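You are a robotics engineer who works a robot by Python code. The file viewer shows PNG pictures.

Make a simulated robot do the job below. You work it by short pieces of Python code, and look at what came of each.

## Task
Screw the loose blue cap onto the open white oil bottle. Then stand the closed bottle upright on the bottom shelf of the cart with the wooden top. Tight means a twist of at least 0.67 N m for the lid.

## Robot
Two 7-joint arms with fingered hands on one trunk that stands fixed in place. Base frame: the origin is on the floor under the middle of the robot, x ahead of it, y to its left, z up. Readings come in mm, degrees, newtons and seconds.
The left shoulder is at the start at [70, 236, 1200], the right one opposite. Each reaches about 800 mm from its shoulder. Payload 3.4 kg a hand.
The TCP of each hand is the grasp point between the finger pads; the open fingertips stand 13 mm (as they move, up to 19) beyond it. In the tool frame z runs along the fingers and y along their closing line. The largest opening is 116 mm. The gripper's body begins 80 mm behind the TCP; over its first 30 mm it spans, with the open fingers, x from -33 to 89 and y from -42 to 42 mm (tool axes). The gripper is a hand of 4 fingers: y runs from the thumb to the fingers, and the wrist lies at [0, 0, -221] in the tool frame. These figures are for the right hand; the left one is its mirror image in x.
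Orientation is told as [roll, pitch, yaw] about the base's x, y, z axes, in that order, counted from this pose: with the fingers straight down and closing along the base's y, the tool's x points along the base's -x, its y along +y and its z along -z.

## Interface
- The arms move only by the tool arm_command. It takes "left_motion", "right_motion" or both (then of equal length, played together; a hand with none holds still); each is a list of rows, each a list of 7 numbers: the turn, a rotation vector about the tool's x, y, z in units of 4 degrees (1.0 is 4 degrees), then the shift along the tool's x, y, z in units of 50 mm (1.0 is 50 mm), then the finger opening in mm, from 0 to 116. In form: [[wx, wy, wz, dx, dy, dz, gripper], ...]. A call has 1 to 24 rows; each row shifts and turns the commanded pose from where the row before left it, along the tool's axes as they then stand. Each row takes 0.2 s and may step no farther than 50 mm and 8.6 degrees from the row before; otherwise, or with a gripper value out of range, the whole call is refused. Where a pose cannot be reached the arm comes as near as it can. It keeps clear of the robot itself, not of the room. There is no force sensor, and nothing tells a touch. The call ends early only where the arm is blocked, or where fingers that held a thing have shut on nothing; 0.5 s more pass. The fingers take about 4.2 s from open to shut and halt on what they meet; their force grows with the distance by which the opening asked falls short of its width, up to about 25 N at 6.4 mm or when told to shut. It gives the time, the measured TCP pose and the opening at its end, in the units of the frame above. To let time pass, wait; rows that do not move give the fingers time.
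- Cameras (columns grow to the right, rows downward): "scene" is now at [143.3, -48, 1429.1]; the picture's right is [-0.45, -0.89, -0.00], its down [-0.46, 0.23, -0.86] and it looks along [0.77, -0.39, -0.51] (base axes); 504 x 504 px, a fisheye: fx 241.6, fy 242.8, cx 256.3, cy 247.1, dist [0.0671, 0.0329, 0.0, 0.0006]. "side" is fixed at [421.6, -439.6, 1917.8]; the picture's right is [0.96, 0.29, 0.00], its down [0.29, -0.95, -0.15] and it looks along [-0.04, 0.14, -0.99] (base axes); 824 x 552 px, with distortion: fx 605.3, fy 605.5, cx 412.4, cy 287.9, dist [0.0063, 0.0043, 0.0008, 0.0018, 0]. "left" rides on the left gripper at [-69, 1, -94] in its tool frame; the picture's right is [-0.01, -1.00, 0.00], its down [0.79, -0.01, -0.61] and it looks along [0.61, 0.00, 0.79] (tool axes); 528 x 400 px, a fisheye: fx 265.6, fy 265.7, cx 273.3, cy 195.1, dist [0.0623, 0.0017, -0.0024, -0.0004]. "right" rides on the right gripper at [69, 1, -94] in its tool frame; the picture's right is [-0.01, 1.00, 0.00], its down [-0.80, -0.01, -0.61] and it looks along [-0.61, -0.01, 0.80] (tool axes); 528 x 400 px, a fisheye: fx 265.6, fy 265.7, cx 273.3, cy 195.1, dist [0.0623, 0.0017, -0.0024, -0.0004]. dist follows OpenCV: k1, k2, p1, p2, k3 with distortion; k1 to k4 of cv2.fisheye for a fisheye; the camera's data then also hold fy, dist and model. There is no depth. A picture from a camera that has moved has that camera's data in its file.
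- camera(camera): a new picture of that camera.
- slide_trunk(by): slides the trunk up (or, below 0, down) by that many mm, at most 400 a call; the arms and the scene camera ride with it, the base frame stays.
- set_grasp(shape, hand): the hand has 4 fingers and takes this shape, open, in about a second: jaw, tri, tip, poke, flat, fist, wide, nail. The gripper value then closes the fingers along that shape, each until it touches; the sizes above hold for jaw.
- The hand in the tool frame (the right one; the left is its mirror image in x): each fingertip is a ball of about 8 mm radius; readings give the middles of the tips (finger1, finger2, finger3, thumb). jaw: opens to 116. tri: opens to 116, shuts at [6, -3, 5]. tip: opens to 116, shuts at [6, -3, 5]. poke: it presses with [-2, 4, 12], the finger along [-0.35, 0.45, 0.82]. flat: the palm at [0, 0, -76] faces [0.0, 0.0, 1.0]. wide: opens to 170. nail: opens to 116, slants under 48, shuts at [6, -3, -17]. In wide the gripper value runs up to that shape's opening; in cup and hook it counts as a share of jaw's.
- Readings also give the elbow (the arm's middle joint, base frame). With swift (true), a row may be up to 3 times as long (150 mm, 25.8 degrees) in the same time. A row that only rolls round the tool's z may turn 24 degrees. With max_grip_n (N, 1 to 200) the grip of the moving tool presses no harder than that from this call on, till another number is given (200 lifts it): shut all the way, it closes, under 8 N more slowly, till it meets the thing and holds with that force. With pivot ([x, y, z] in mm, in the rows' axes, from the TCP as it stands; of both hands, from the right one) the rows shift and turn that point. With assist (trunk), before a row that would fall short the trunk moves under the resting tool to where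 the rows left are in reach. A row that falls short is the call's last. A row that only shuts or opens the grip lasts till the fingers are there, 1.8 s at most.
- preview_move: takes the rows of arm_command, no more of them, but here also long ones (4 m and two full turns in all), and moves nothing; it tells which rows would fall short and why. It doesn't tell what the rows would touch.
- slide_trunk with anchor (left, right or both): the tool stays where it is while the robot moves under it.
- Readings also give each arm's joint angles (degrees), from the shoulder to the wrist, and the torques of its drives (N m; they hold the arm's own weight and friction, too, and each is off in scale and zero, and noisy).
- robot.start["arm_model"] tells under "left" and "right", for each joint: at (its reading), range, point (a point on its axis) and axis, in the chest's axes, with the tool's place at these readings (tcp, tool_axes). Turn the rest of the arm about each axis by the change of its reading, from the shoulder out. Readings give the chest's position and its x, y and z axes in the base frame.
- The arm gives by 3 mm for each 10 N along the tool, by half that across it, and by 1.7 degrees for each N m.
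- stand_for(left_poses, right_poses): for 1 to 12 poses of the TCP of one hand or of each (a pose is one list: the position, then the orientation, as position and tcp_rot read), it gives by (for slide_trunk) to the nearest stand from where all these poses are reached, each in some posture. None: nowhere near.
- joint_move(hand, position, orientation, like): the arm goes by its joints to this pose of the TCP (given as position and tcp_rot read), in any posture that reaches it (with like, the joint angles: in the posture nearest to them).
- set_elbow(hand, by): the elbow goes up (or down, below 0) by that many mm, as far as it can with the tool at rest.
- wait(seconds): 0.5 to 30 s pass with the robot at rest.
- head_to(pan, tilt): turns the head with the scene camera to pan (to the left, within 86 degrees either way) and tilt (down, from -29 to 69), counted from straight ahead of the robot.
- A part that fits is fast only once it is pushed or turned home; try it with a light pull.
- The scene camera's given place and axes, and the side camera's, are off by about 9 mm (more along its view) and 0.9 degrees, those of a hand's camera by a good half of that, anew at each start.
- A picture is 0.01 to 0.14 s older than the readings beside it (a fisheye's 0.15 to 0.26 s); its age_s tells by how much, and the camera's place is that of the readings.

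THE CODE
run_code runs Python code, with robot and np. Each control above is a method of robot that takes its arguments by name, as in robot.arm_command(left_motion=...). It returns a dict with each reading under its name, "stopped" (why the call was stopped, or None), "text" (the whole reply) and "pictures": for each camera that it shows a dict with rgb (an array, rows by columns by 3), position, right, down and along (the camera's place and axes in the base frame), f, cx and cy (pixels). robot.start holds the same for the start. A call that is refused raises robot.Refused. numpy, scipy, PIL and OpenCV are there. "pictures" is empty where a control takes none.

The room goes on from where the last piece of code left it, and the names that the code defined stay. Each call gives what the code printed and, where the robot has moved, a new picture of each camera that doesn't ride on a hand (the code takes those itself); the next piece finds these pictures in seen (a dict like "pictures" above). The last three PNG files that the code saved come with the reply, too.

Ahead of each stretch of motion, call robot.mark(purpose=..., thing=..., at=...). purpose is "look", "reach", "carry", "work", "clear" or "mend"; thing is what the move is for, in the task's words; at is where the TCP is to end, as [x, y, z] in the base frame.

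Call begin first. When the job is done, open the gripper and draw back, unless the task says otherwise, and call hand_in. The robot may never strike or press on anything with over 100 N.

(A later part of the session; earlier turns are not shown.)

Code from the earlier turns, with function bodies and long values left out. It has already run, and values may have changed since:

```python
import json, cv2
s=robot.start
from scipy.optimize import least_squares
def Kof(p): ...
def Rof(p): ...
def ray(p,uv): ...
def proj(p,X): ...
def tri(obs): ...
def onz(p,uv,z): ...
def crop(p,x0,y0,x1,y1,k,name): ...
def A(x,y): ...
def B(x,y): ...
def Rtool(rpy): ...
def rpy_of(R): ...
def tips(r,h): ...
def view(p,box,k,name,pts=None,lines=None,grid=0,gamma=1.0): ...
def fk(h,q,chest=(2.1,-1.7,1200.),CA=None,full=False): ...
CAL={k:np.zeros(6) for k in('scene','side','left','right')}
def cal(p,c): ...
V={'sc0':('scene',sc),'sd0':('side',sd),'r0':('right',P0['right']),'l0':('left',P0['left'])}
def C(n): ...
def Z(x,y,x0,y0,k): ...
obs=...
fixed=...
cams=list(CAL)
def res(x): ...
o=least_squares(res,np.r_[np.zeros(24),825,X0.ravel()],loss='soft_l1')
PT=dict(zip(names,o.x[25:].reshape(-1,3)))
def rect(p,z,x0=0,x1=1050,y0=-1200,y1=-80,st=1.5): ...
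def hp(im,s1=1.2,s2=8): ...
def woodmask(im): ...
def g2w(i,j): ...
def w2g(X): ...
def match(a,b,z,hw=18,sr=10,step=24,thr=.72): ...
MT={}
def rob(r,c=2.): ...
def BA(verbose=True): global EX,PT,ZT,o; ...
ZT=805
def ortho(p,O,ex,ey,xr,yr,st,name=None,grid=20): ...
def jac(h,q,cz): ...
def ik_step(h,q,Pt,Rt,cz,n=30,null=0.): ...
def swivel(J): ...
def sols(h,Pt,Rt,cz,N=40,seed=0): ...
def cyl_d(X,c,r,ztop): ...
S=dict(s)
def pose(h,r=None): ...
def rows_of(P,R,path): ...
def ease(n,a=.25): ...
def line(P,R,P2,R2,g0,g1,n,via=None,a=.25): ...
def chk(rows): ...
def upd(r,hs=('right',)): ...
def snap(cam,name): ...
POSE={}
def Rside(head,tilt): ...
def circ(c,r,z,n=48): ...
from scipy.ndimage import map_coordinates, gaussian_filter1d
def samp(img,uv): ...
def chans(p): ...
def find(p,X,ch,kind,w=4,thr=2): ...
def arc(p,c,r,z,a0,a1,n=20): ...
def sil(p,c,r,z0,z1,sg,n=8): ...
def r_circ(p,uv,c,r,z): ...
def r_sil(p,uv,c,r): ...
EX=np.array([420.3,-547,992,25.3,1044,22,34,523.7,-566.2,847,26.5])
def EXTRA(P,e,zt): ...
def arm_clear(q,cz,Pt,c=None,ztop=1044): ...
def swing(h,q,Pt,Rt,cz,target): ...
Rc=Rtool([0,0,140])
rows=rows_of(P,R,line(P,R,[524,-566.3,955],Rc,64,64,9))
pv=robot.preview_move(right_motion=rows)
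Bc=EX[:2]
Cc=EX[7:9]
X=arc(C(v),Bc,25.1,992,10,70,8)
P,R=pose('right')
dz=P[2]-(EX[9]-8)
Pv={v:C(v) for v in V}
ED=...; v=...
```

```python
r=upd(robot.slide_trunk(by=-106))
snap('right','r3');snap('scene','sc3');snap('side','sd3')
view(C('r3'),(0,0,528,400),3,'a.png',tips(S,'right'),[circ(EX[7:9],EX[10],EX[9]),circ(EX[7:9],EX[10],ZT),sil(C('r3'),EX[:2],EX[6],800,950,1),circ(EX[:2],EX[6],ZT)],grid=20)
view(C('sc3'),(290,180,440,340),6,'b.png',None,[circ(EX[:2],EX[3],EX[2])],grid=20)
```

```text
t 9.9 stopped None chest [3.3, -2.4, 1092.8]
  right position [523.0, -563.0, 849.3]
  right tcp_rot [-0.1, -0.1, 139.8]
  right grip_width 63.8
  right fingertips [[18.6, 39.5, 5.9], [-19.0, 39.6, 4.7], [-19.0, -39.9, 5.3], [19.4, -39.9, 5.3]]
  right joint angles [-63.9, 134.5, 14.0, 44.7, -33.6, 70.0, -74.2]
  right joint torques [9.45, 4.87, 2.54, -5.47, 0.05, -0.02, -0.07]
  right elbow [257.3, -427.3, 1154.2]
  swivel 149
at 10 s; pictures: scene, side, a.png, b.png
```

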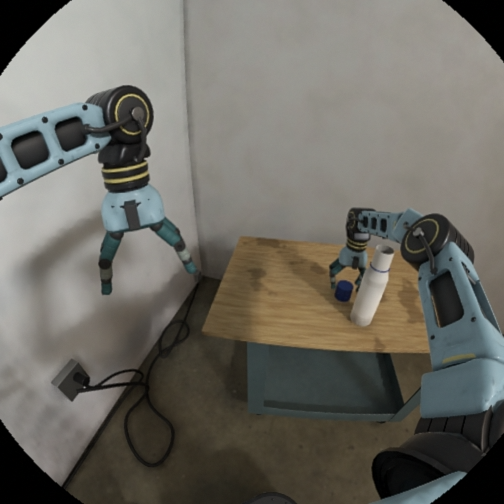

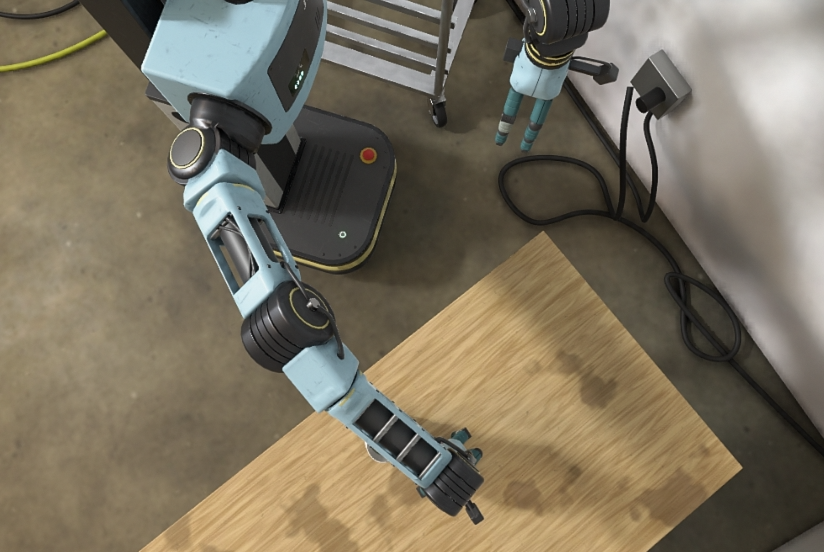

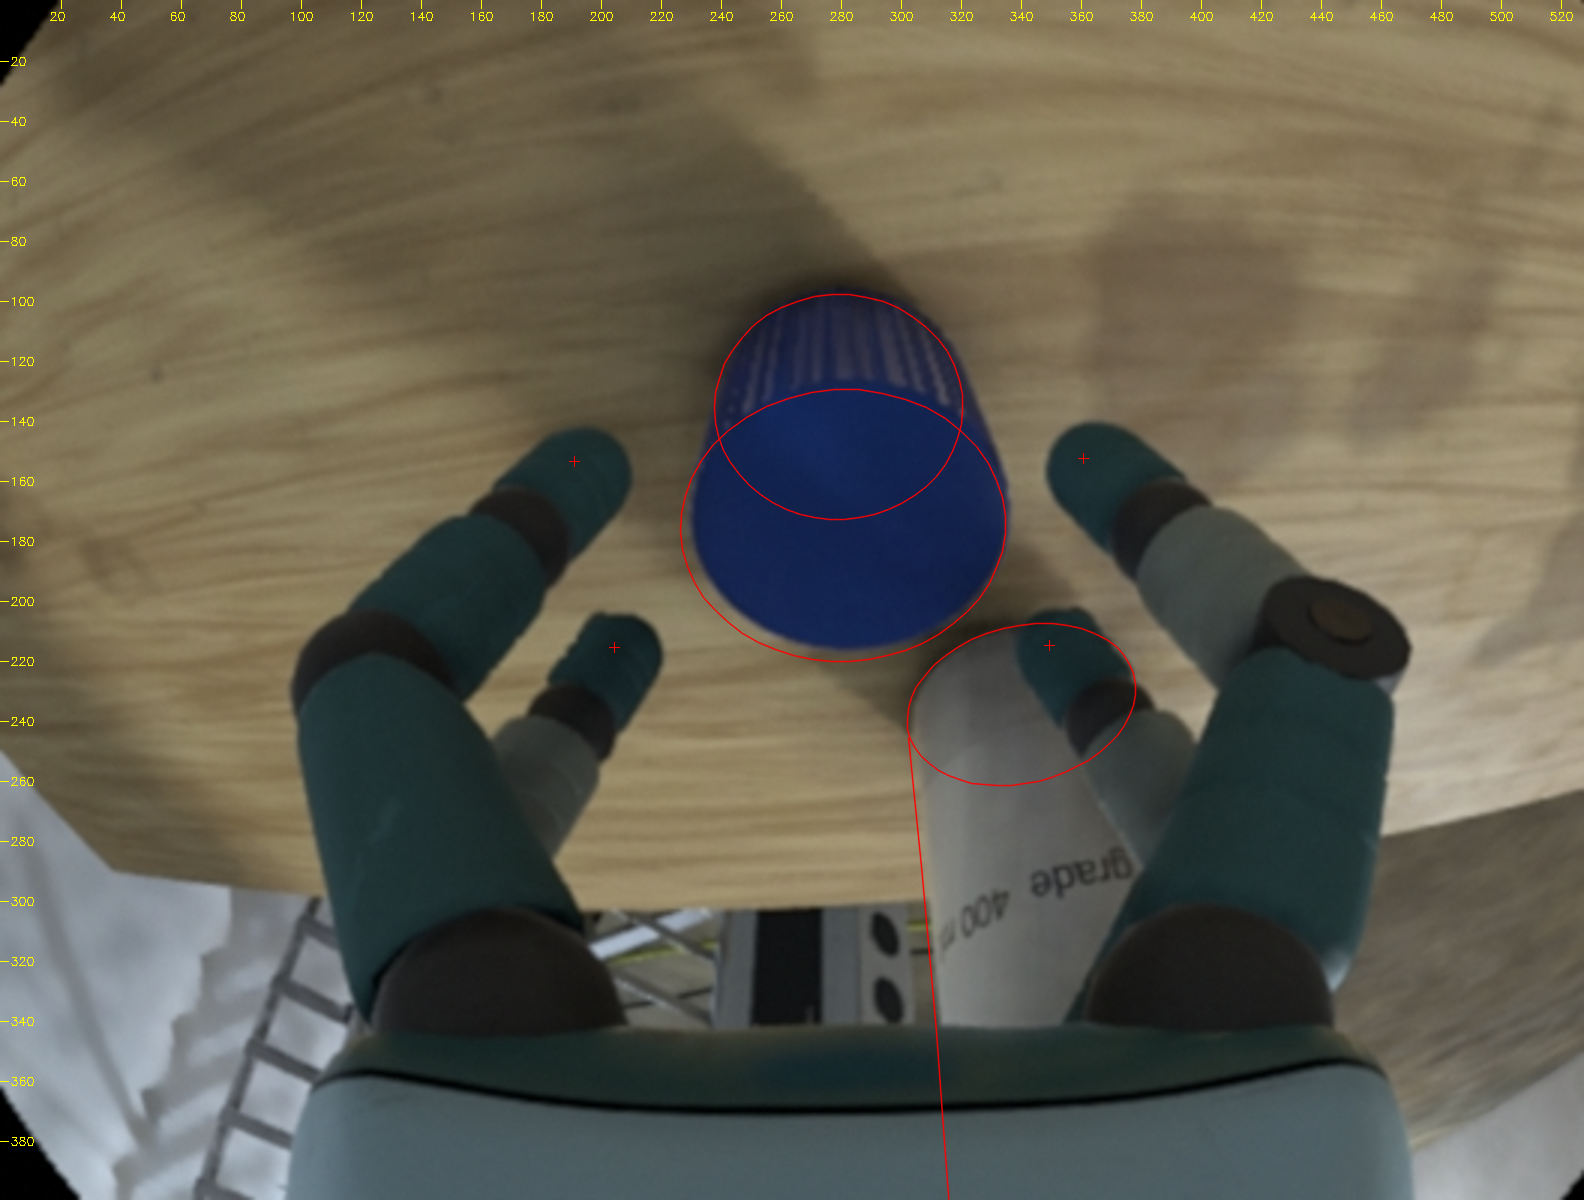

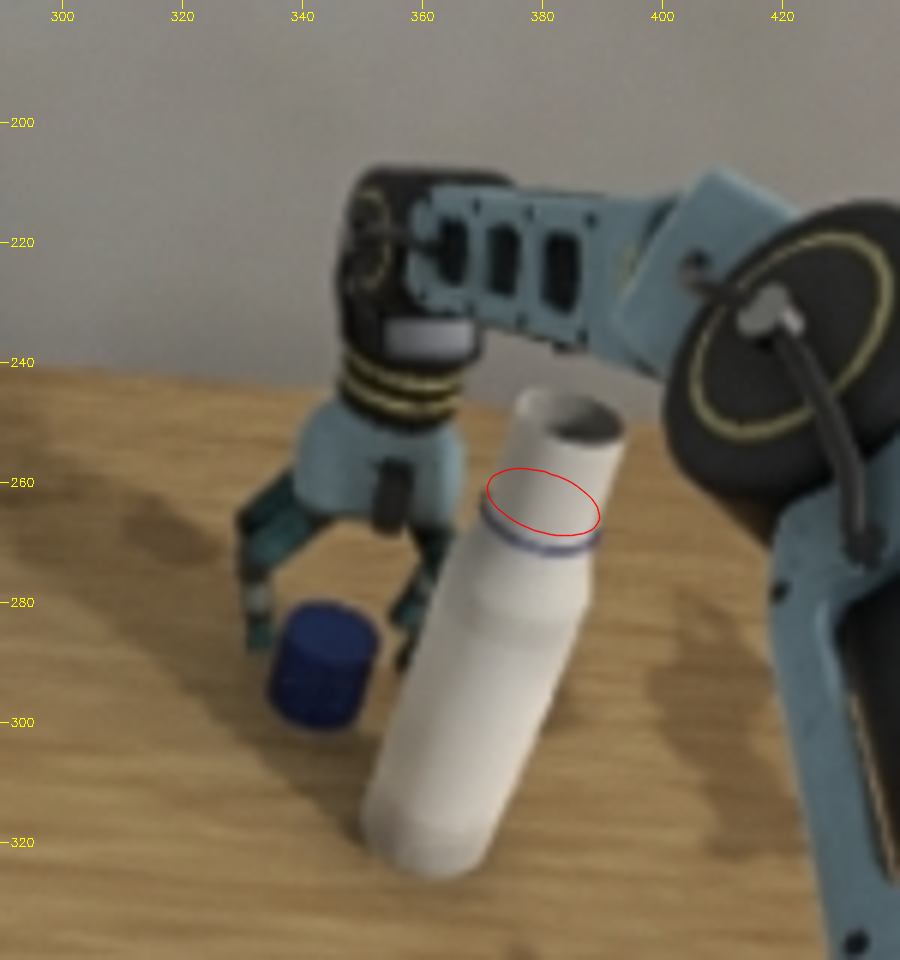

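```python
POSE['r0']=dict(s);POSE['l0']=dict(s)
for v in('r0','r1','r2','r3'):
    P,R=pose('right',POSE[v]);p=V[v][1]
    print(v,(R.T@(p['position']-P)).round(2),(R.T@p['along']).round(4),(R.T@p['right']).round(4))
DV={}
def cal2(p,c,d):
    q=cal(p,c)
    if d is None: return q
    q['position']=q['position']+d[:3];q['right'],q['down'],q['along']=(cv2.Rodrigues(np.radians(d[3:]))[0]@Rof(q)).T;return q
def C(n): return cal2(V[n][1],CAL[V[n][0]],DV.get(n))
def BA(verbose=False):
    global ZT,PT,EX,o
    names=list(obs);dv=list(DV)
    X0=np.array([tri([(C(v),uv) for v,uv in obs[n]])[0] for n in names]); ne=len(EX);k0=25+ne;k1=k0+6*len(dv)
    def res(x):
        cs={k:x[6*i:6*i+6] for i,k in enumerate(cams)}; X=x[k1:].reshape(-1,3); zt=x[24];D=dict(zip(dv,x[k0:k1].reshape(-1,6)))
        P={v:cal2(V[v][1],cs[V[v][0]],D.get(v)) for v in V}; r=[]
        for n,Xi in zip(names,X):
            for v,uv in obs[n]: r+=list(rob((proj(P[v],Xi)-uv)/.5))
            if n in('c1','c2','c3','c4'): r.append((Xi[2]-zt)/.5)
            if n in('f1',): r.append(Xi[2]/2)
        for v,Xi,uv in fixed: r+=list((proj(P[v],Xi)-uv)/2.5)
        for (a,b),m in MT.items():
            if len(m)>1: r+=list(rob((proj(P[b],onz(P[a],m[:,0],zt))-m[:,1]).ravel()/.4))
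        r+=list(EXTRA(P,x[25:k0],zt))
        for k in cams:
            sg=np.array([5,5,10,.5,.5,.5])*(0.55 if k in('left','right') else 1); r+=list(cs[k]/sg)
        for v in dv: r+=list(D[v]/(np.array([.8,.8,.8,.15,.15,.15])*(3 if V[v][0]=='scene' else 1)))
        return np.array(r)
    o=least_squares(res,np.r_[np.concatenate([CAL[k] for k in cams]),ZT,EX,np.ravel([DV[v] for v in dv]),X0.ravel()])
    sdv=np.sqrt(np.diag(np.linalg.pinv(o.jac.T@o.jac)))
    for i,k in enumerate(cams): CAL[k]=o.x[6*i:6*i+6]; print(k,CAL[k].round(2),'+-',sdv[6*i:6*i+6].round(2))
    for v,d in zip(dv,o.x[k0:k1].reshape(-1,6)): DV[v]=d;print(' ',v,d.round(2))
    ZT=o.x[24];EX=o.x[25:k0];print('ZT',ZT.round(1),sdv[24].round(1),'cost',o.cost,len(o.fun),EX.round(2),sdv[25:k0].round(2))
    PT=dict(zip(names,o.x[k1:].reshape(-1,3)))
    if verbose:
        for n in names: print(n,PT[n].round(1),[ (proj(C(v),PT[n])-uv).round(1).tolist() for v,uv in obs[n]])
np.set_printoptions(suppress=True,linewidth=160)
for v in('r0','r1','r2','r3','l0'): DV[v]=np.zeros(6)
obs['c1'].append(('r3',Z(113,871,0,0,3)))
for a,b in[('r3','sd0'),('r3','r2'),('r3','r1')]:
    MT[a,b]=match(a,b,ZT,step=16,hw=14);print(a,b,len(MT[a,b]))
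v='r3'
ED.append((v,'cap',find(C(v),arc(C(v),EX[7:9],26.3,841,100,260,20),'R','edge',5)))
ED.append((v,'body',find(C(v),sil(C(v),EX[:2],33.3,810,850,1,6),'blue','edge',4)))
BA()
P,R=pose('right');Pt=P+DV['r3'][:3]
print('cap top in tool',R.T@(EX[7:10]-Pt))
view(C('r3'),(150,70,400,300),5,'a.png',tips(S,'right')+DV['r3'][:3],[circ(EX[7:9],EX[10],EX[9]),circ(EX[7:9],EX[10],ZT),sil(C('r3'),EX[:2],EX[6],800,950,1),circ(EX[:2],EX[6],ZT)],grid=20)
```

```text
r0 [ 6.963e+01  4.000e-02 -9.532e+01] [-0.6037 -0.0052  0.7972] [-0.0105  1.     -0.0013]
r1 [ 68.59  -0.65 -96.  ] [-0.6073 -0.0032  0.7945] [-0.0074  1.     -0.0017]
r2 [ 70.05   0.63 -94.8 ] [-0.607  -0.0061  0.7947] [-0.008   0.9999  0.0015]
r3 [ 69.2    1.05 -94.92] [-0.6068 -0.0047  0.7949] [-0.0091  1.     -0.001 ]
r3 sd0 12
r3 r2 10
r3 r1 9
scene [-3.26  0.94 -3.47 -0.4   0.44 -0.87] +- [1.69 1.81 1.78 0.08 0.14 0.09]
side [ 2.3   3.26 -7.78 -0.39  0.51  0.26] +- [1.23 1.32 2.44 0.07 0.07 0.15]
left [-4.15 -0.2  -4.08 -0.36  0.22 -0.16] +- [1.63 1.93 2.04 0.16 0.16 0.17]
right [ -2.15  -2.26 -10.81   0.03  -0.27   0.14] +- [0.73 1.27 1.51 0.09 0.11 0.13]
  r0 [-0.16 -0.04  0.55  0.09  0.02 -0.  ]
  r1 [-0.65 -0.83 -1.32  0.05 -0.14 -0.11]
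  r2 [-0.25  0.09 -1.53 -0.01 -0.02 -0.03]
  r3 [1.09 0.75 2.36 0.07 0.09 0.06]
  l0 [ 0.06  0.35  0.06 -0.03  0.11  0.08]
ZT 792.7 2.1 cost 196.2346749681147 1111 [ 420.41 -548.09  991.27   25.42 1041.72   22.13   33.66  525.52 -567.03  842.67   26.4 ] [0.56 0.59 1.88 0.19 1.87 0.18 0.15 0.66 0.67 2.02 0.14]
cap top in tool [4.19359754 2.75330859 8.97227928]
at 10 s; pictures: a.png
```

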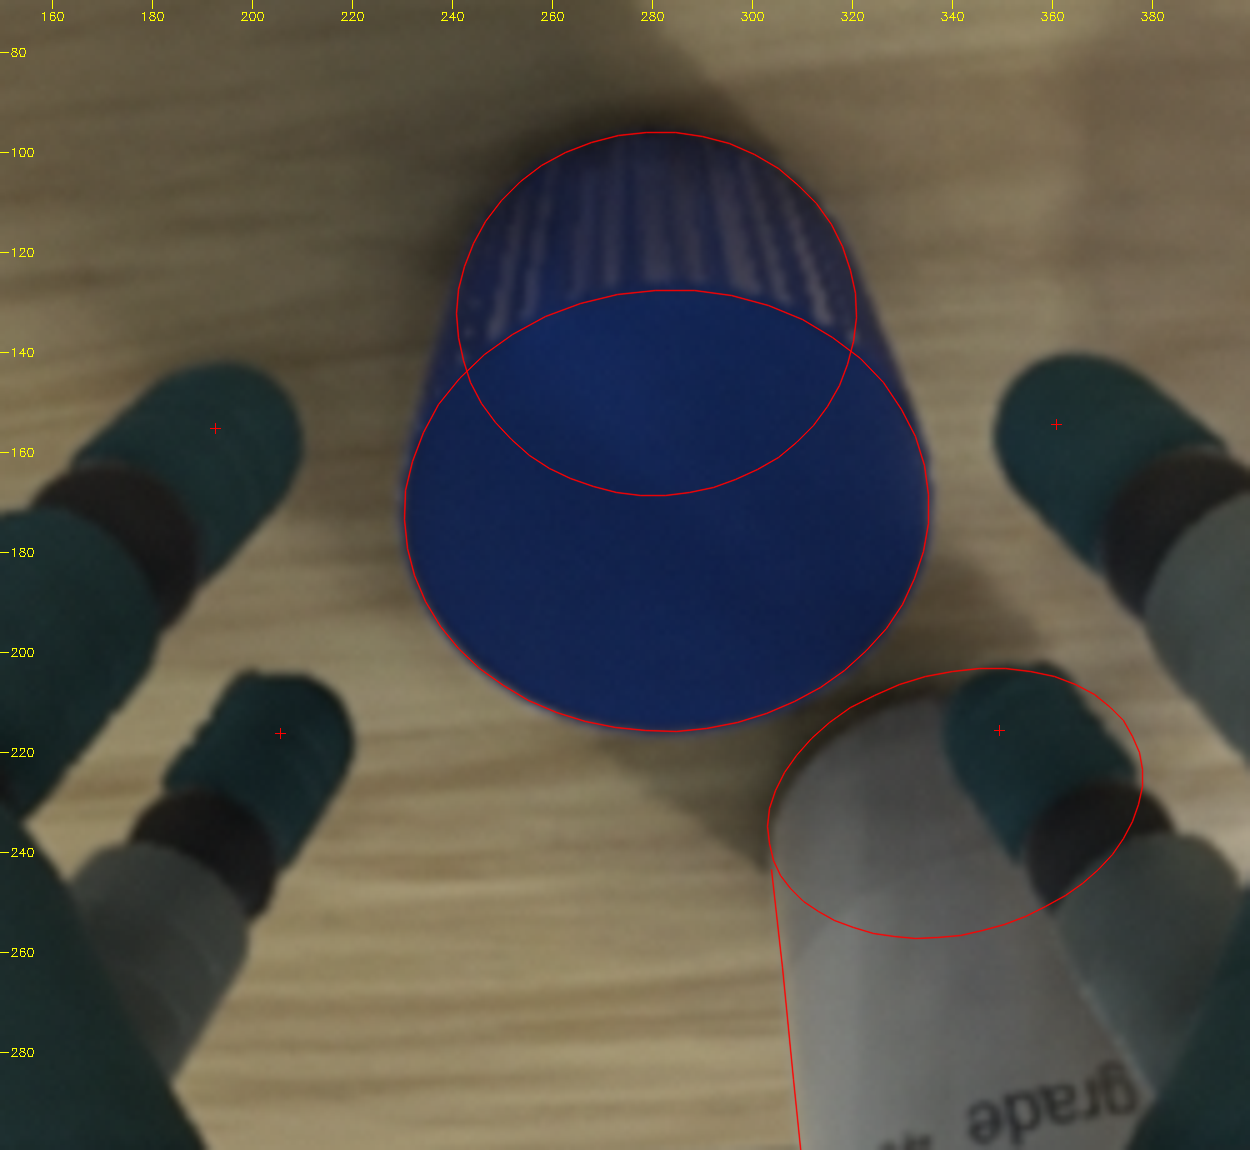

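```python
old=V['r3'][1];snap('right','r3');snap('scene','sc3');new=V['r3'][1]
print(old['position'],new['position'],old['age_s'],new['age_s'],np.abs(old['rgb'].astype(float)-new['rgb']).mean())
ED=[e for e in ED if e[0]!='r3'];obs['c1']=obs['c1'][:-1];DV['r3']=np.zeros(6)
for a,b in[('r3','sd0'),('r3','r2'),('r3','r1')]:
    MT[a,b]=match(a,b,ZT,step=16,hw=14);print(a,b,len(MT[a,b]))
v='r3'
ED.append((v,'cap',find(C(v),arc(C(v),EX[7:9],26.3,844,100,260,20),'R','edge',6)))
ED.append((v,'body',find(C(v),sil(C(v),EX[:2],33.3,810,850,1,6),'blue','edge',4)))
BA()
P,R=pose('right');Pt=P+DV['r3'][:3]
print('cap top in tool',R.T@(EX[7:10]-Pt))
view(C('r3'),(150,70,400,300),5,'a.png',tips(S,'right')+DV['r3'][:3],[circ(EX[7:9],EX[10],EX[9]),circ(EX[7:9],EX[10],ZT),sil(C('r3'),EX[:2],EX[6],800,950,1),circ(EX[:2],EX[6],ZT)],grid=20)
view(C('sc3'),(290,180,440,340),6,'b.png',None,[circ(EX[:2],EX[3],EX[2])],grid=20)
```

```text
[ 575.2 -608.7  944.1] [ 575.2 -608.7  944.1] 0.22 0.22 13.744599116161616
r3 sd0 13
r3 r2 12
r3 r1 8
scene [-3.28  0.92 -3.4  -0.41  0.44 -0.88] +- [1.69 1.81 1.78 0.08 0.14 0.09]
side [ 2.42  3.22 -7.78 -0.39  0.5   0.26] +- [1.23 1.32 2.44 0.07 0.07 0.15]
left [-4.11 -0.22 -4.07 -0.36  0.23 -0.16] +- [1.63 1.93 2.04 0.16 0.16 0.17]
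right [ -2.17  -2.21 -10.78   0.05  -0.27   0.14] +- [0.73 1.27 1.51 0.09 0.11 0.13]
  r0 [-0.17 -0.04  0.56  0.08  0.01 -0.01]
  r1 [-0.64 -0.85 -1.32  0.05 -0.13 -0.11]
  r2 [-0.23  0.05 -1.52 -0.01 -0.02 -0.03]
  r3 [1.05 0.82 2.34 0.05 0.07 0.07]
  l0 [ 0.06  0.35  0.06 -0.03  0.11  0.08]
ZT 792.7 2.1 cost 197.55443219780048 1113 [ 420.44 -548.14  991.27   25.41 1041.74   22.13   33.66  525.57 -567.05  842.78   26.37] [0.56 0.59 1.87 0.19 1.87 0.18 0.15 0.66 0.67 2.01 0.15]
cap top in tool [4.3156894  2.76088093 8.84851099]
at 10 s; pictures: a.png, b.png
```

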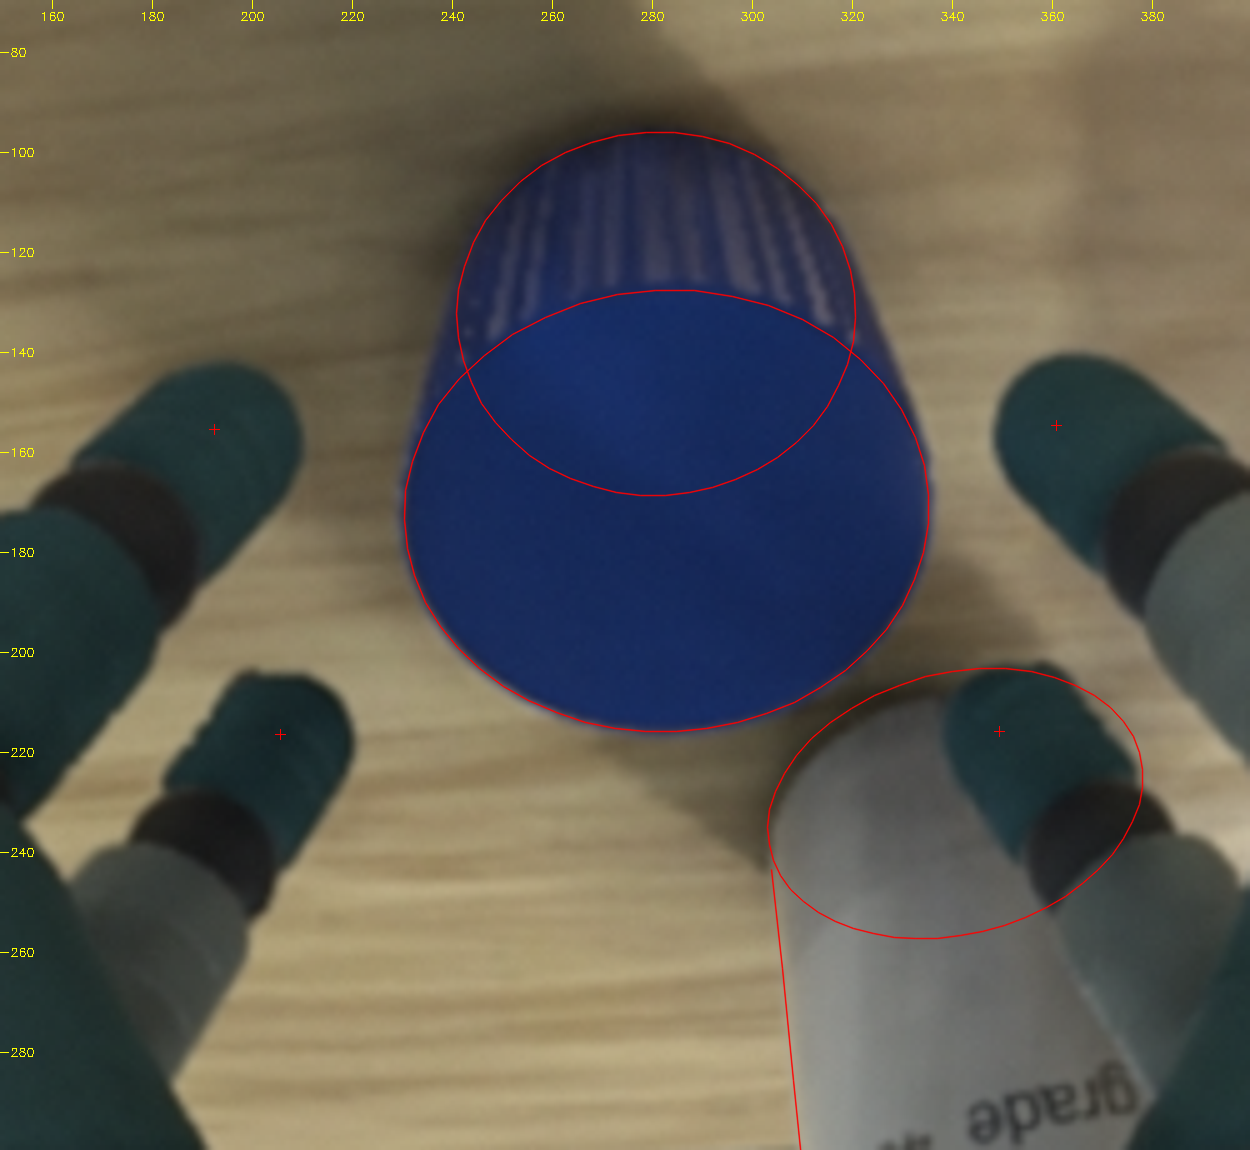

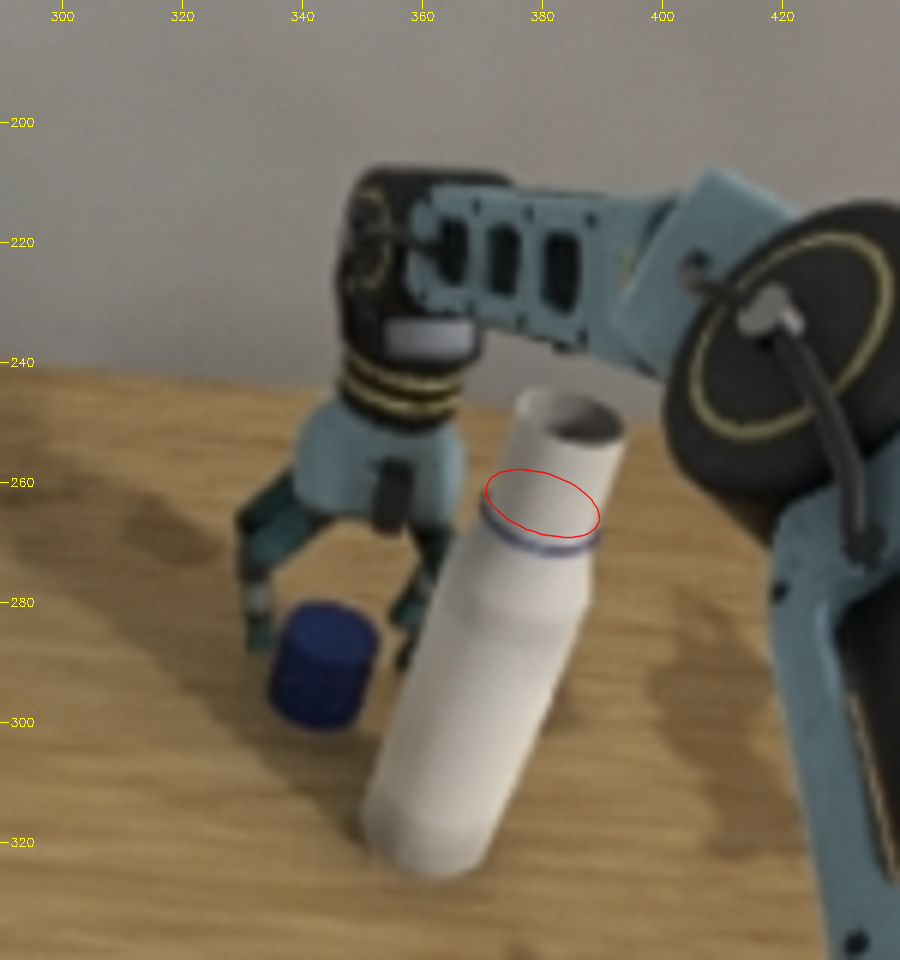

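```python
import inspect
SIG={'r3':np.array([.8,.8,10,.15,.15,.15])}
def BA(verbose=False):
    global ZT,PT,EX,o
    names=list(obs);dv=list(DV)
    X0=np.array([tri([(C(v),uv) for v,uv in obs[n]])[0] for n in names]); ne=len(EX);k0=25+ne;k1=k0+6*len(dv)
    def res(x):
        cs={k:x[6*i:6*i+6] for i,k in enumerate(cams)}; X=x[k1:].reshape(-1,3); zt=x[24];D=dict(zip(dv,x[k0:k1].reshape(-1,6)))
        P={v:cal2(V[v][1],cs[V[v][0]],D.get(v)) for v in V}; r=[]
        for n,Xi in zip(names,X):
            for v,uv in obs[n]: r+=list(rob((proj(P[v],Xi)-uv)/.5))
            if n in('c1','c2','c3','c4'): r.append((Xi[2]-zt)/.5)
            if n in('f1',): r.append(Xi[2]/2)
        for v,Xi,uv in fixed: r+=list((proj(P[v],Xi)-uv)/2.5)
        for (a,b),m in MT.items():
            if len(m)>1: r+=list(rob((proj(P[b],onz(P[a],m[:,0],zt))-m[:,1]).ravel()/.4))
        r+=list(EXTRA(P,x[25:k0],zt))
        for k in cams:
            sg=np.array([5,5,10,.5,.5,.5])*(0.55 if k in('left','right') else 1); r+=list(cs[k]/sg)
        for v in dv: r+=list(D[v]/SIG.get(v,np.array([.6,.6,.6,.12,.12,.12])))
        return np.array(r)
    o=least_squares(res,np.r_[np.concatenate([CAL[k] for k in cams]),ZT,EX,np.ravel([DV[v] for v in dv]),X0.ravel()])
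    sdv=np.sqrt(np.diag(np.linalg.pinv(o.jac.T@o.jac)))
    for i,k in enumerate(cams): CAL[k]=o.x[6*i:6*i+6]; print(k,CAL[k].round(2),'+-',sdv[6*i:6*i+6].round(2))
    for v,d in zip(dv,o.x[k0:k1].reshape(-1,6)): DV[v]=d;print(' ',v,d.round(2))
    ZT=o.x[24];EX=o.x[25:k0];print('ZT',ZT.round(1),sdv[24].round(1),'cost',o.cost,len(o.fun),EX.round(2),sdv[25:k0].round(2))
    PT=dict(zip(names,o.x[k1:].reshape(-1,3)))
    if verbose:
        for n in names: print(n,PT[n].round(1),[ (proj(C(v),PT[n])-uv).round(1).tolist() for v,uv in obs[n]])
BA()
P,R=pose('right')
print('cap top in tool',R.T@(EX[7:10]-P))
rows=rows_of(P,R,line(P,R,[EX[7]-.3,EX[8],836.5],R,64,56,3));print(np.round(rows,3))
print(robot.preview_move(right_motion=rows)['text'])
```

```text
scene [-1.83  0.44  0.06 -0.39  0.46 -0.87] +- [1.67 1.8  1.82 0.08 0.14 0.09]
side [ 2.62  3.72 -3.13 -0.41  0.51  0.28] +- [1.17 1.29 2.5  0.07 0.07 0.15]
left [-1.9   0.64 -3.55 -0.34  0.26 -0.16] +- [1.61 1.9  1.97 0.15 0.15 0.16]
right [-2.14 -1.3  -9.78  0.06 -0.29  0.16] +- [0.65 1.24 1.49 0.08 0.11 0.13]
  r0 [-0.13  0.11  0.49  0.08 -0.02  0.01]
  r1 [-0.44 -0.62 -0.6   0.05 -0.11 -0.1 ]
  r2 [-0.04  0.18  0.15 -0.    0.   -0.02]
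  r3 [1.09 1.08 4.9  0.01 0.04 0.08]
  l0 [ 0.    0.09  0.05 -0.02  0.06  0.05]
ZT 796.0 2.1 cost 190.2656490153097 1113 [ 420.7  -547.48  993.18   25.26 1043.26   22.     33.43  525.13 -566.33  845.84   26.16] [0.47 0.5  1.88 0.19 1.87 0.18 0.15 0.58 0.59 2.05 0.15]
cap top in tool [3.78366329 1.17264983 3.45078492]
[[ 0.     0.     0.     0.02   0.008  0.073 61.714]
 [ 0.     0.     0.     0.031  0.012  0.11  58.286]
 [ 0.     0.     0.     0.02   0.008  0.073 56.   ]]
every row is in reach
right fingertips at the last pose, as now bent (base frame): [[514.0, -609.0, 832.0], [485.0, -585.0, 832.0], [536.0, -524.0, 832.0], [565.0, -548.0, 832.0]]
at 10 s; pictures: scene, side
```

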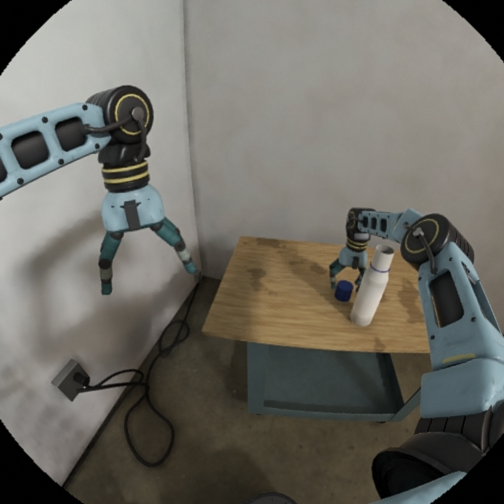

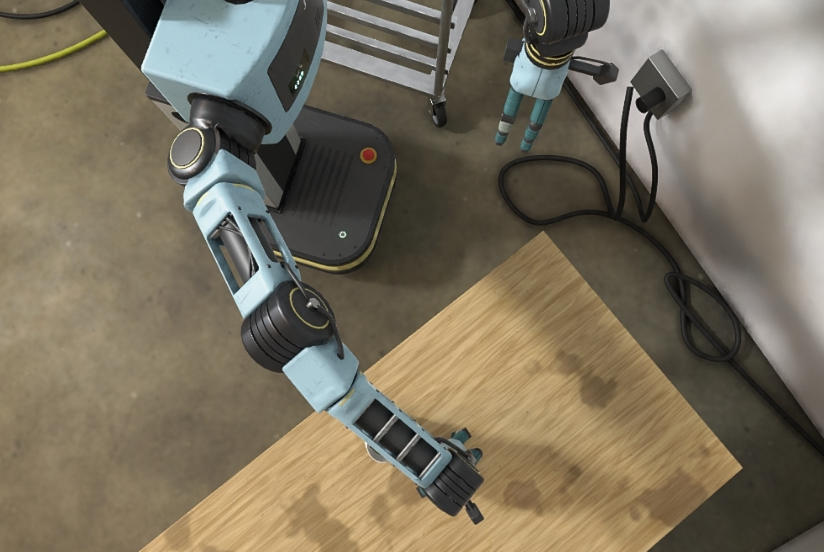

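```python
rows=rows_of(P,R,line(P,R,P+R@np.array([3.7,2.3,12.8]),R,64,54,3))+[[0,0,0,0,0,0,25]]
r=upd(robot.arm_command(right_motion=rows))
snap('right','r4');snap('scene','sc4')
P,R=pose('right');print(arm_clear(S['right_joint angles'],S['chest position'][2],P))
view(C('r4'),(150,70,400,300),5,'a.png',tips(S,'right'),[circ(EX[7:9],EX[10],EX[9]),circ(EX[7:9],EX[10],ZT),sil(C('r4'),EX[:2],EX[6],800,950,1),circ(EX[:2],EX[6],ZT)],grid=20)
view(C('sc4'),(290,180,440,340),6,'b.png',tips(S,'right'),[circ(EX[:2],EX[3],EX[2])],grid=20)
```

```text
t 11.9 stopped None chest [3.2, -2.8, 1095.5]
  right position [523.5, -565.9, 838.9]
  right tcp_rot [0.0, -0.2, 140.4]
  right grip_width 37.9
  right fingertips [[18.9, 27.3, 3.5], [-19.2, 25.4, 4.6], [-19.4, -24.1, 4.0], [19.5, -26.5, 4.6]]
  right joint angles [-65.9, 140.0, 1.2, 42.6, -17.7, 67.4, -80.5]
  right joint torques [9.94, 3.45, 1.18, -5.38, 0.06, -0.07, -0.09]
  right elbow [271.0, -412.0, 1150.8]
  swivel 164
(np.float64(17.9), np.float64(49.8))
at 12 s; pictures: scene, side, a.png, b.png
```

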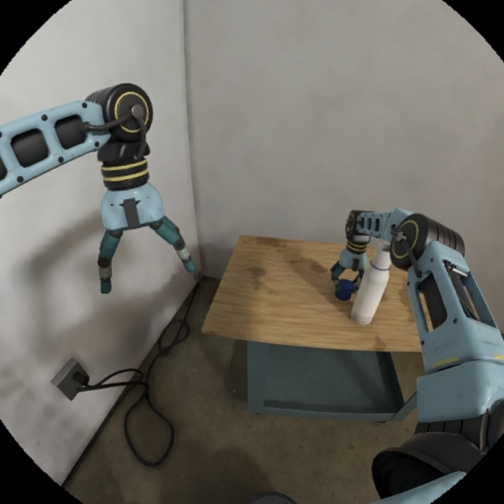

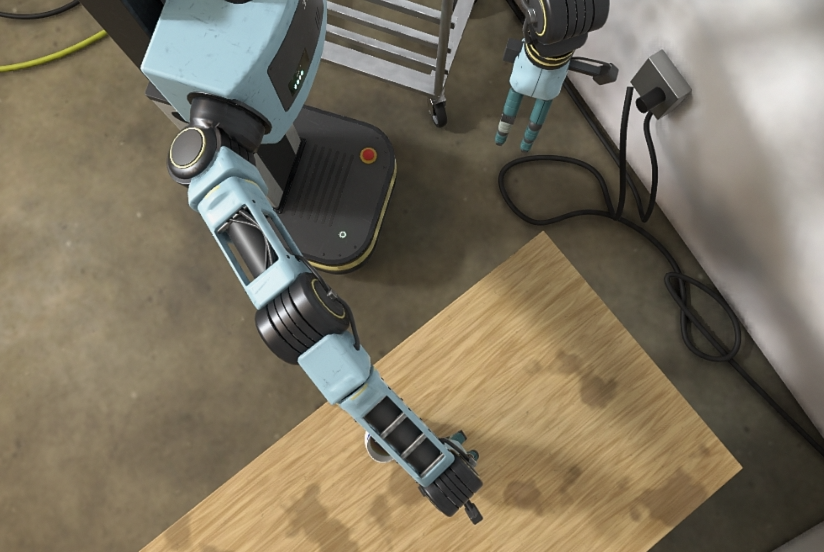

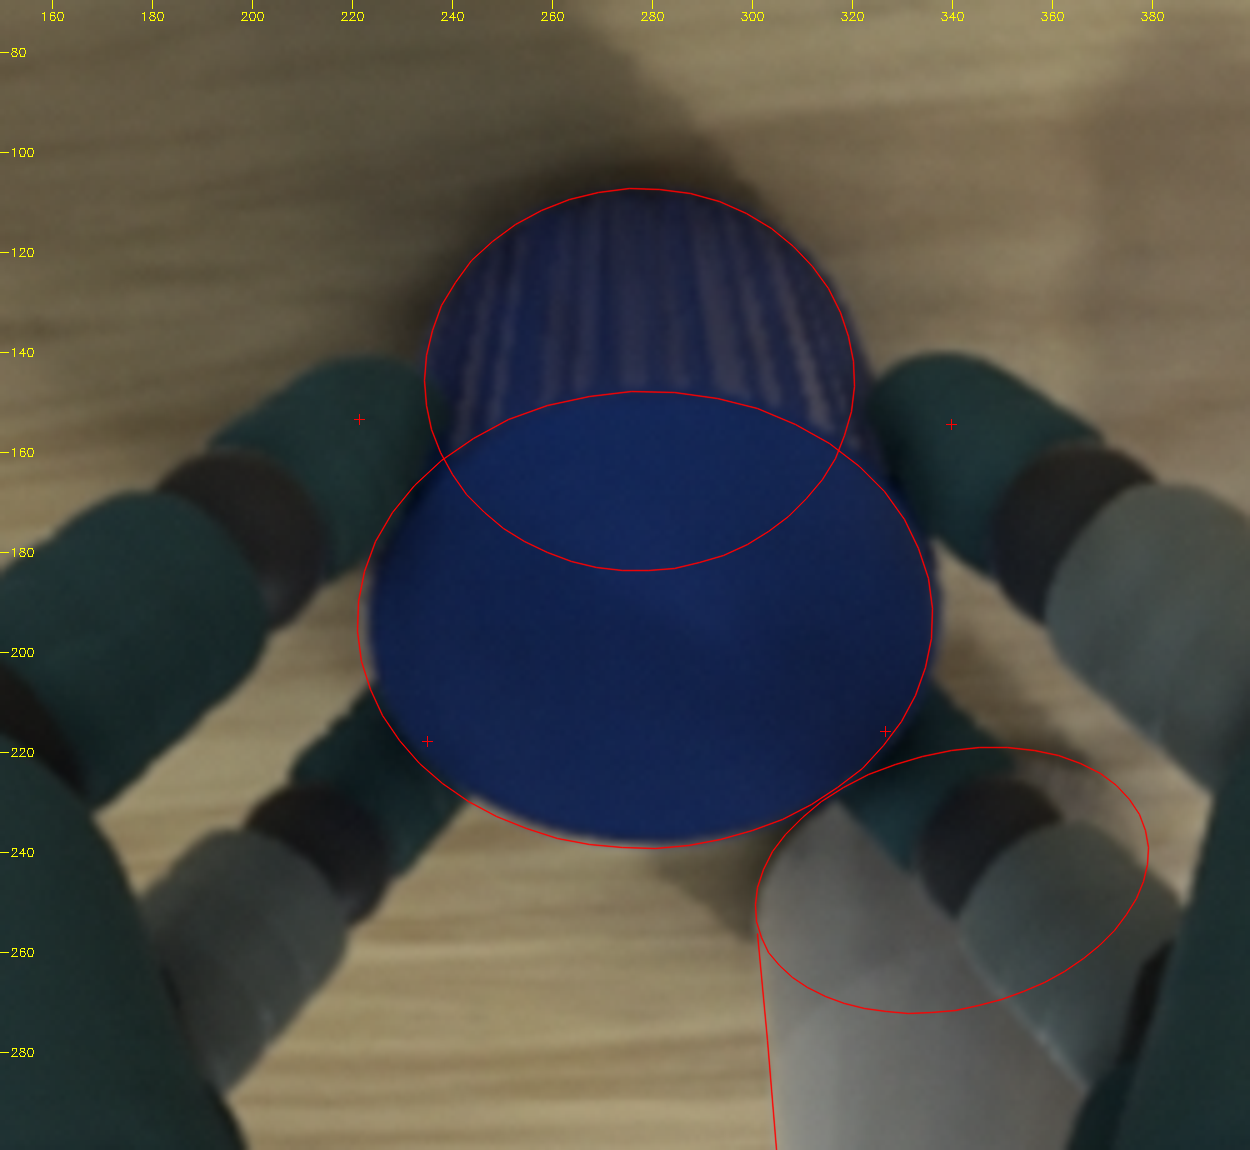

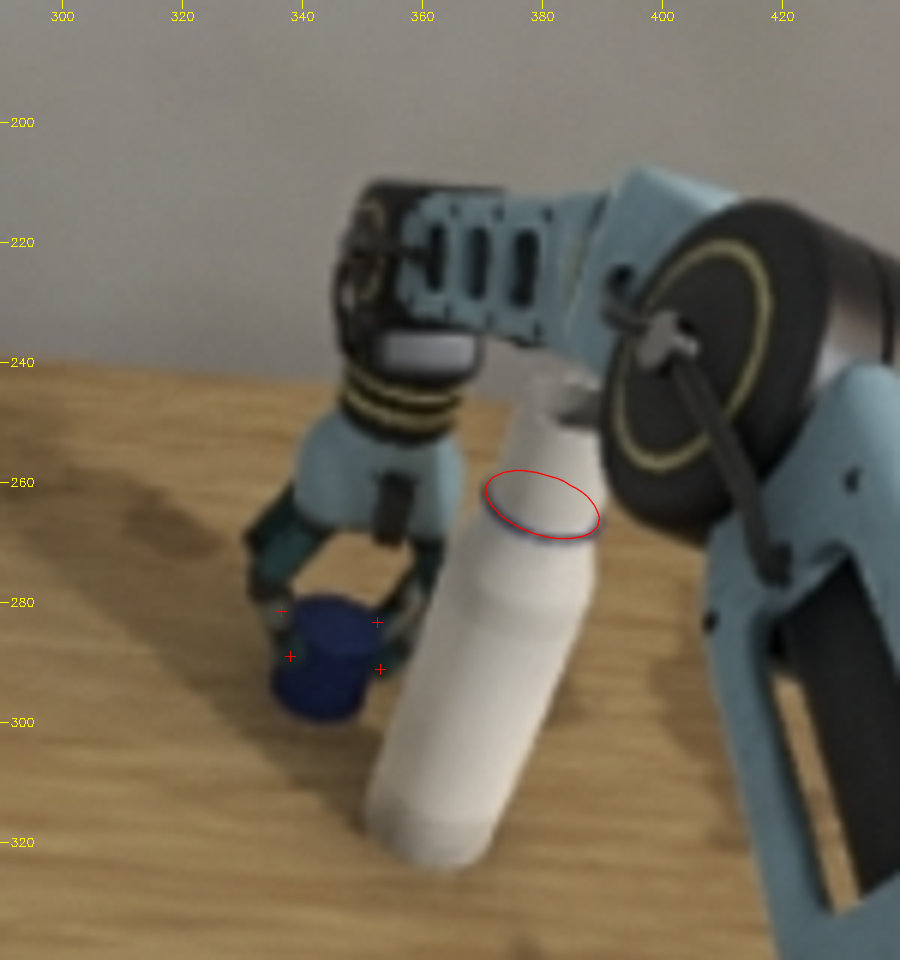

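```python
robot.mark(purpose="carry",thing="blue cap",at=[420.7,-547.5,1043])
r=upd(robot.slide_trunk(by=106))
def bez(pts,n=400):
    pts=np.array(pts,float);t=np.linspace(0,1,n)[:,None]
    from math import comb
    k=len(pts)-1;return sum(comb(k,i)*t**i*(1-t)**(k-i)*pts[i] for i in range(k+1))
def along(X,f):
    L=np.r_[0,np.cumsum(np.linalg.norm(np.diff(X,axis=0),axis=1))];return np.array([np.interp(f*L[-1],L,X[:,i]) for i in range(3)]).T
P,R=pose('right');Rb=Rtool([0,0,232])
Hv=np.r_[EX[:2],1099]-Rb@np.array([1.4,.4,0])
Xs=along(bez([P,[P[0],P[1],1120],[505,-563,1128],Hv]),ease(20,.3))
fy=np.r_[np.zeros(6),ease(14,.2)]
path=[(X,Rtool([0,0,S['right_tcp_rot'][2]+(232-S['right_tcp_rot'][2])*f]),25) for X,f in zip(Xs,fy)]
print(np.c_[Xs.round(),np.linalg.norm(Xs[:,:2]-EX[:2],axis=1).round(),(fy*92).round()])
rows=rows_of(P,Rtool([0,0,S['right_tcp_rot'][2]]),path);chk(rows)
pv=robot.preview_move(right_motion=rows);print(pv['text'])
snap('right','r5');view(C('r5'),(150,70,400,300),5,'a.png',tips(S,'right'),grid=20)
```

```text
t 13.8 stopped None chest [3.9, -1.5, 1200.0]
  right position [523.4, -565.6, 944.9]
  right tcp_rot [0.0, -0.3, 140.4]
  right grip_width 37.9
  right fingertips [[18.9, 27.3, 3.5], [-19.2, 25.4, 4.6], [-19.2, -24.9, 4.7], [19.5, -26.5, 4.6]]
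  right joint angles [-65.9, 140.2, 0.6, 42.7, -17.0, 67.4, -80.6]
  right joint torques [10.04, 3.64, 1.02, -5.62, -0.02, -0.13, -0.06]
  right elbow [274.7, -411.3, 1258.4]
  swivel 164
[[ 523. -566.  946.  104.    0.]
 [ 523. -566.  951.  104.    0.]
 [ 523. -566.  958.  104.    0.]
 [ 523. -566.  968.  104.    0.]
 [ 523. -566.  982.  104.    0.]
 [ 523. -565.  998.  104.    0.]
 [ 522. -565. 1016.  103.    1.]
 [ 521. -565. 1033.  101.    6.]
 [ 519. -565. 1051.  100.   13.]
 [ 516. -564. 1068.   96.   21.]
 [ 511. -564. 1085.   91.   30.]
 [ 502. -562. 1100.   83.   38.]
 [ 487. -560. 1110.   68.   46.]
 [ 470. -557. 1112.   50.   54.]
 [ 454. -554. 1109.   34.   62.]
 [ 442. -552. 1106.   22.   71.]
 [ 432. -550. 1103.   12.   79.]
 [ 425. -549. 1101.    5.   86.]
 [ 421. -549. 1099.    1.   91.]
 [ 420. -548. 1099.    1.   92.]]
20 rows; max turn 8.168152866242057 max step 17.69565885307359
every row is in reach
right fingertips at the last pose, as now bent (base frame): [[453.0, -550.0, 1095.0], [428.0, -579.0, 1095.0], [388.0, -548.0, 1095.0], [411.0, -517.0, 1095.0]]
at 14 s; pictures: scene, side, a.png
```

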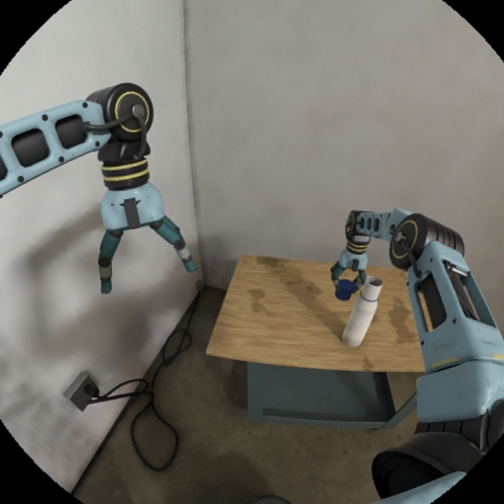

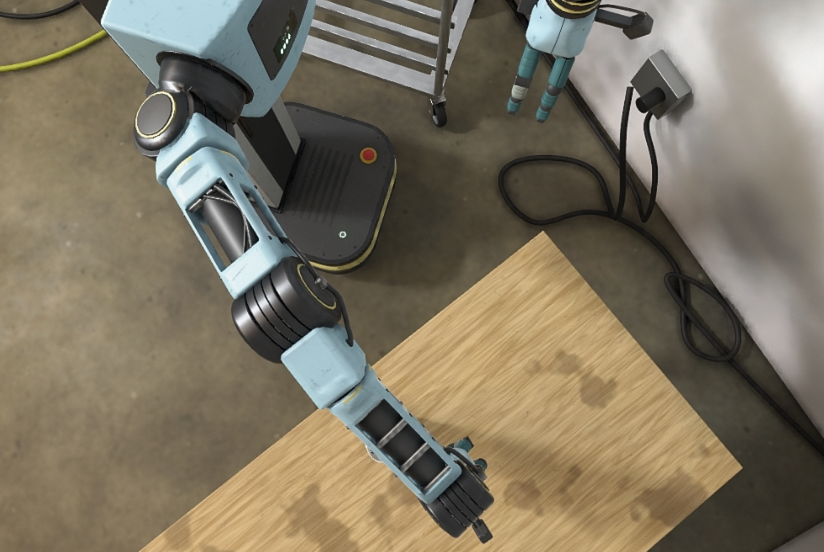

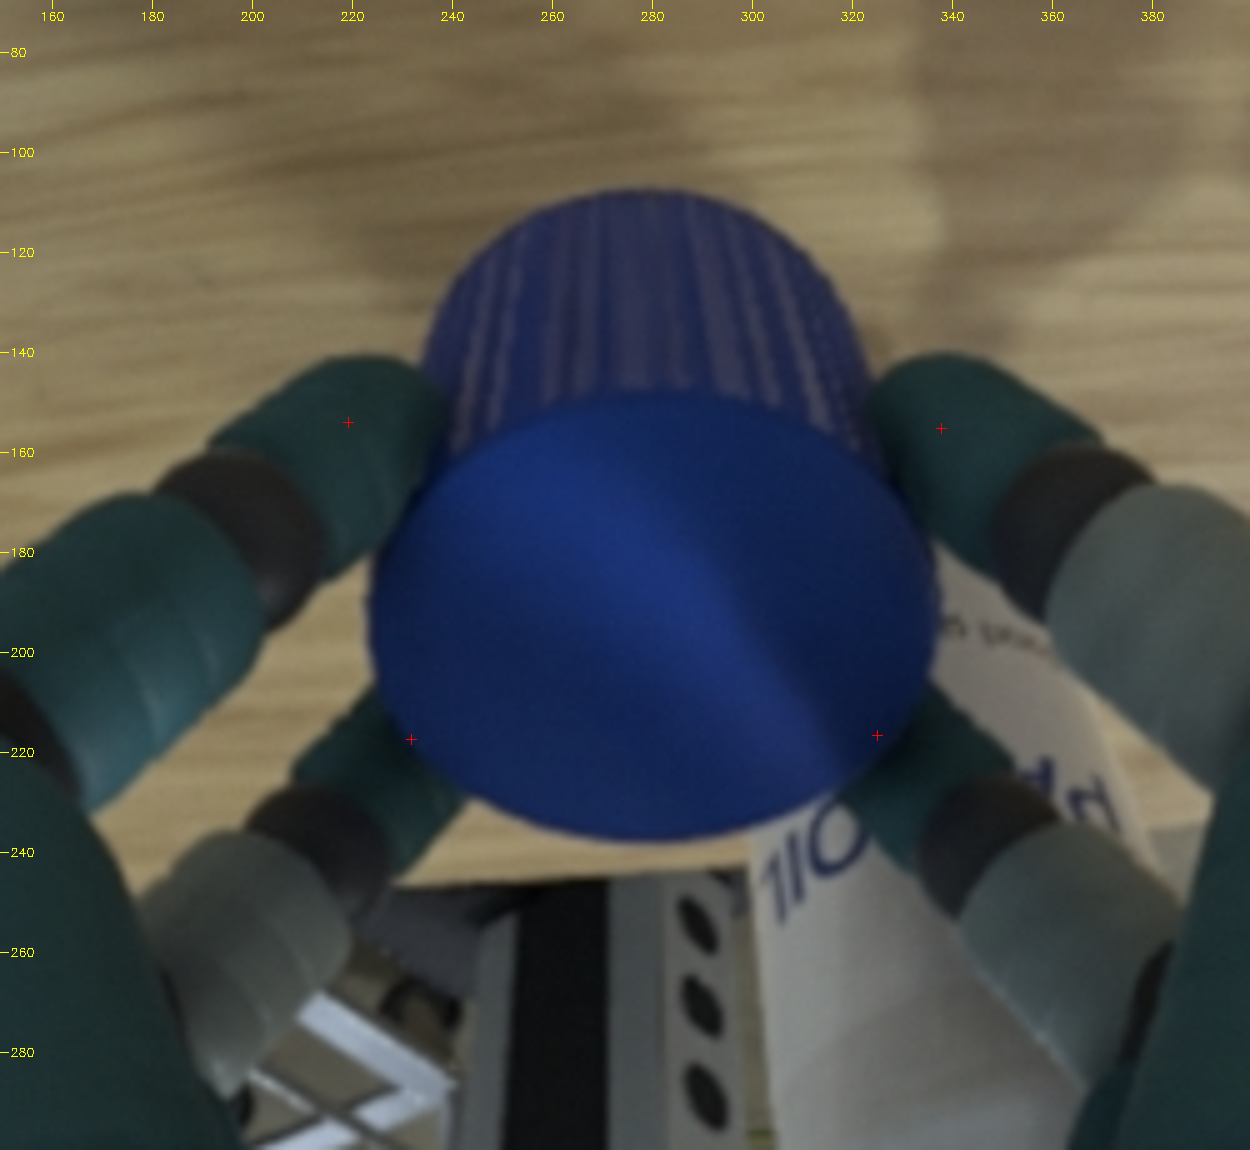

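```python
r=upd(robot.arm_command(right_motion=rows))
snap('right','r6');snap('scene','sc6');snap('left','l6')
view(C('r6'),(150,40,400,280),5,'a.png',tips(S,'right'),[circ(EX[:2],EX[3],EX[2]),circ(EX[:2],24,EX[4]),circ(EX[:2],EX[6],ZT)],grid=20)
view(C('sc6'),(320,200,440,350),7,'b.png',tips(S,'right'),[circ(EX[:2],EX[3],EX[2])],grid=20)
```

```text
t 18.3 stopped None chest [3.0, -2.3, 1199.3]
  right position [419.5, -547.8, 1099.8]
  right tcp_rot [-0.3, -0.2, -128.4]
  right grip_width 37.7
  right fingertips [[19.4, 26.3, 4.2], [-18.9, 24.0, 3.6], [-19.2, -24.9, 4.7], [19.5, -26.5, 4.6]]
  right joint angles [-10.1, 123.0, -2.8, 79.1, -55.3, 83.9, -152.1]
  right joint torques [5.53, 11.2, 5.79, -3.67, 0.07, 0.02, -0.04]
  right elbow [124.6, -466.5, 1343.0]
  swivel 122
at 18 s; pictures: scene, side, a.png, b.png
```

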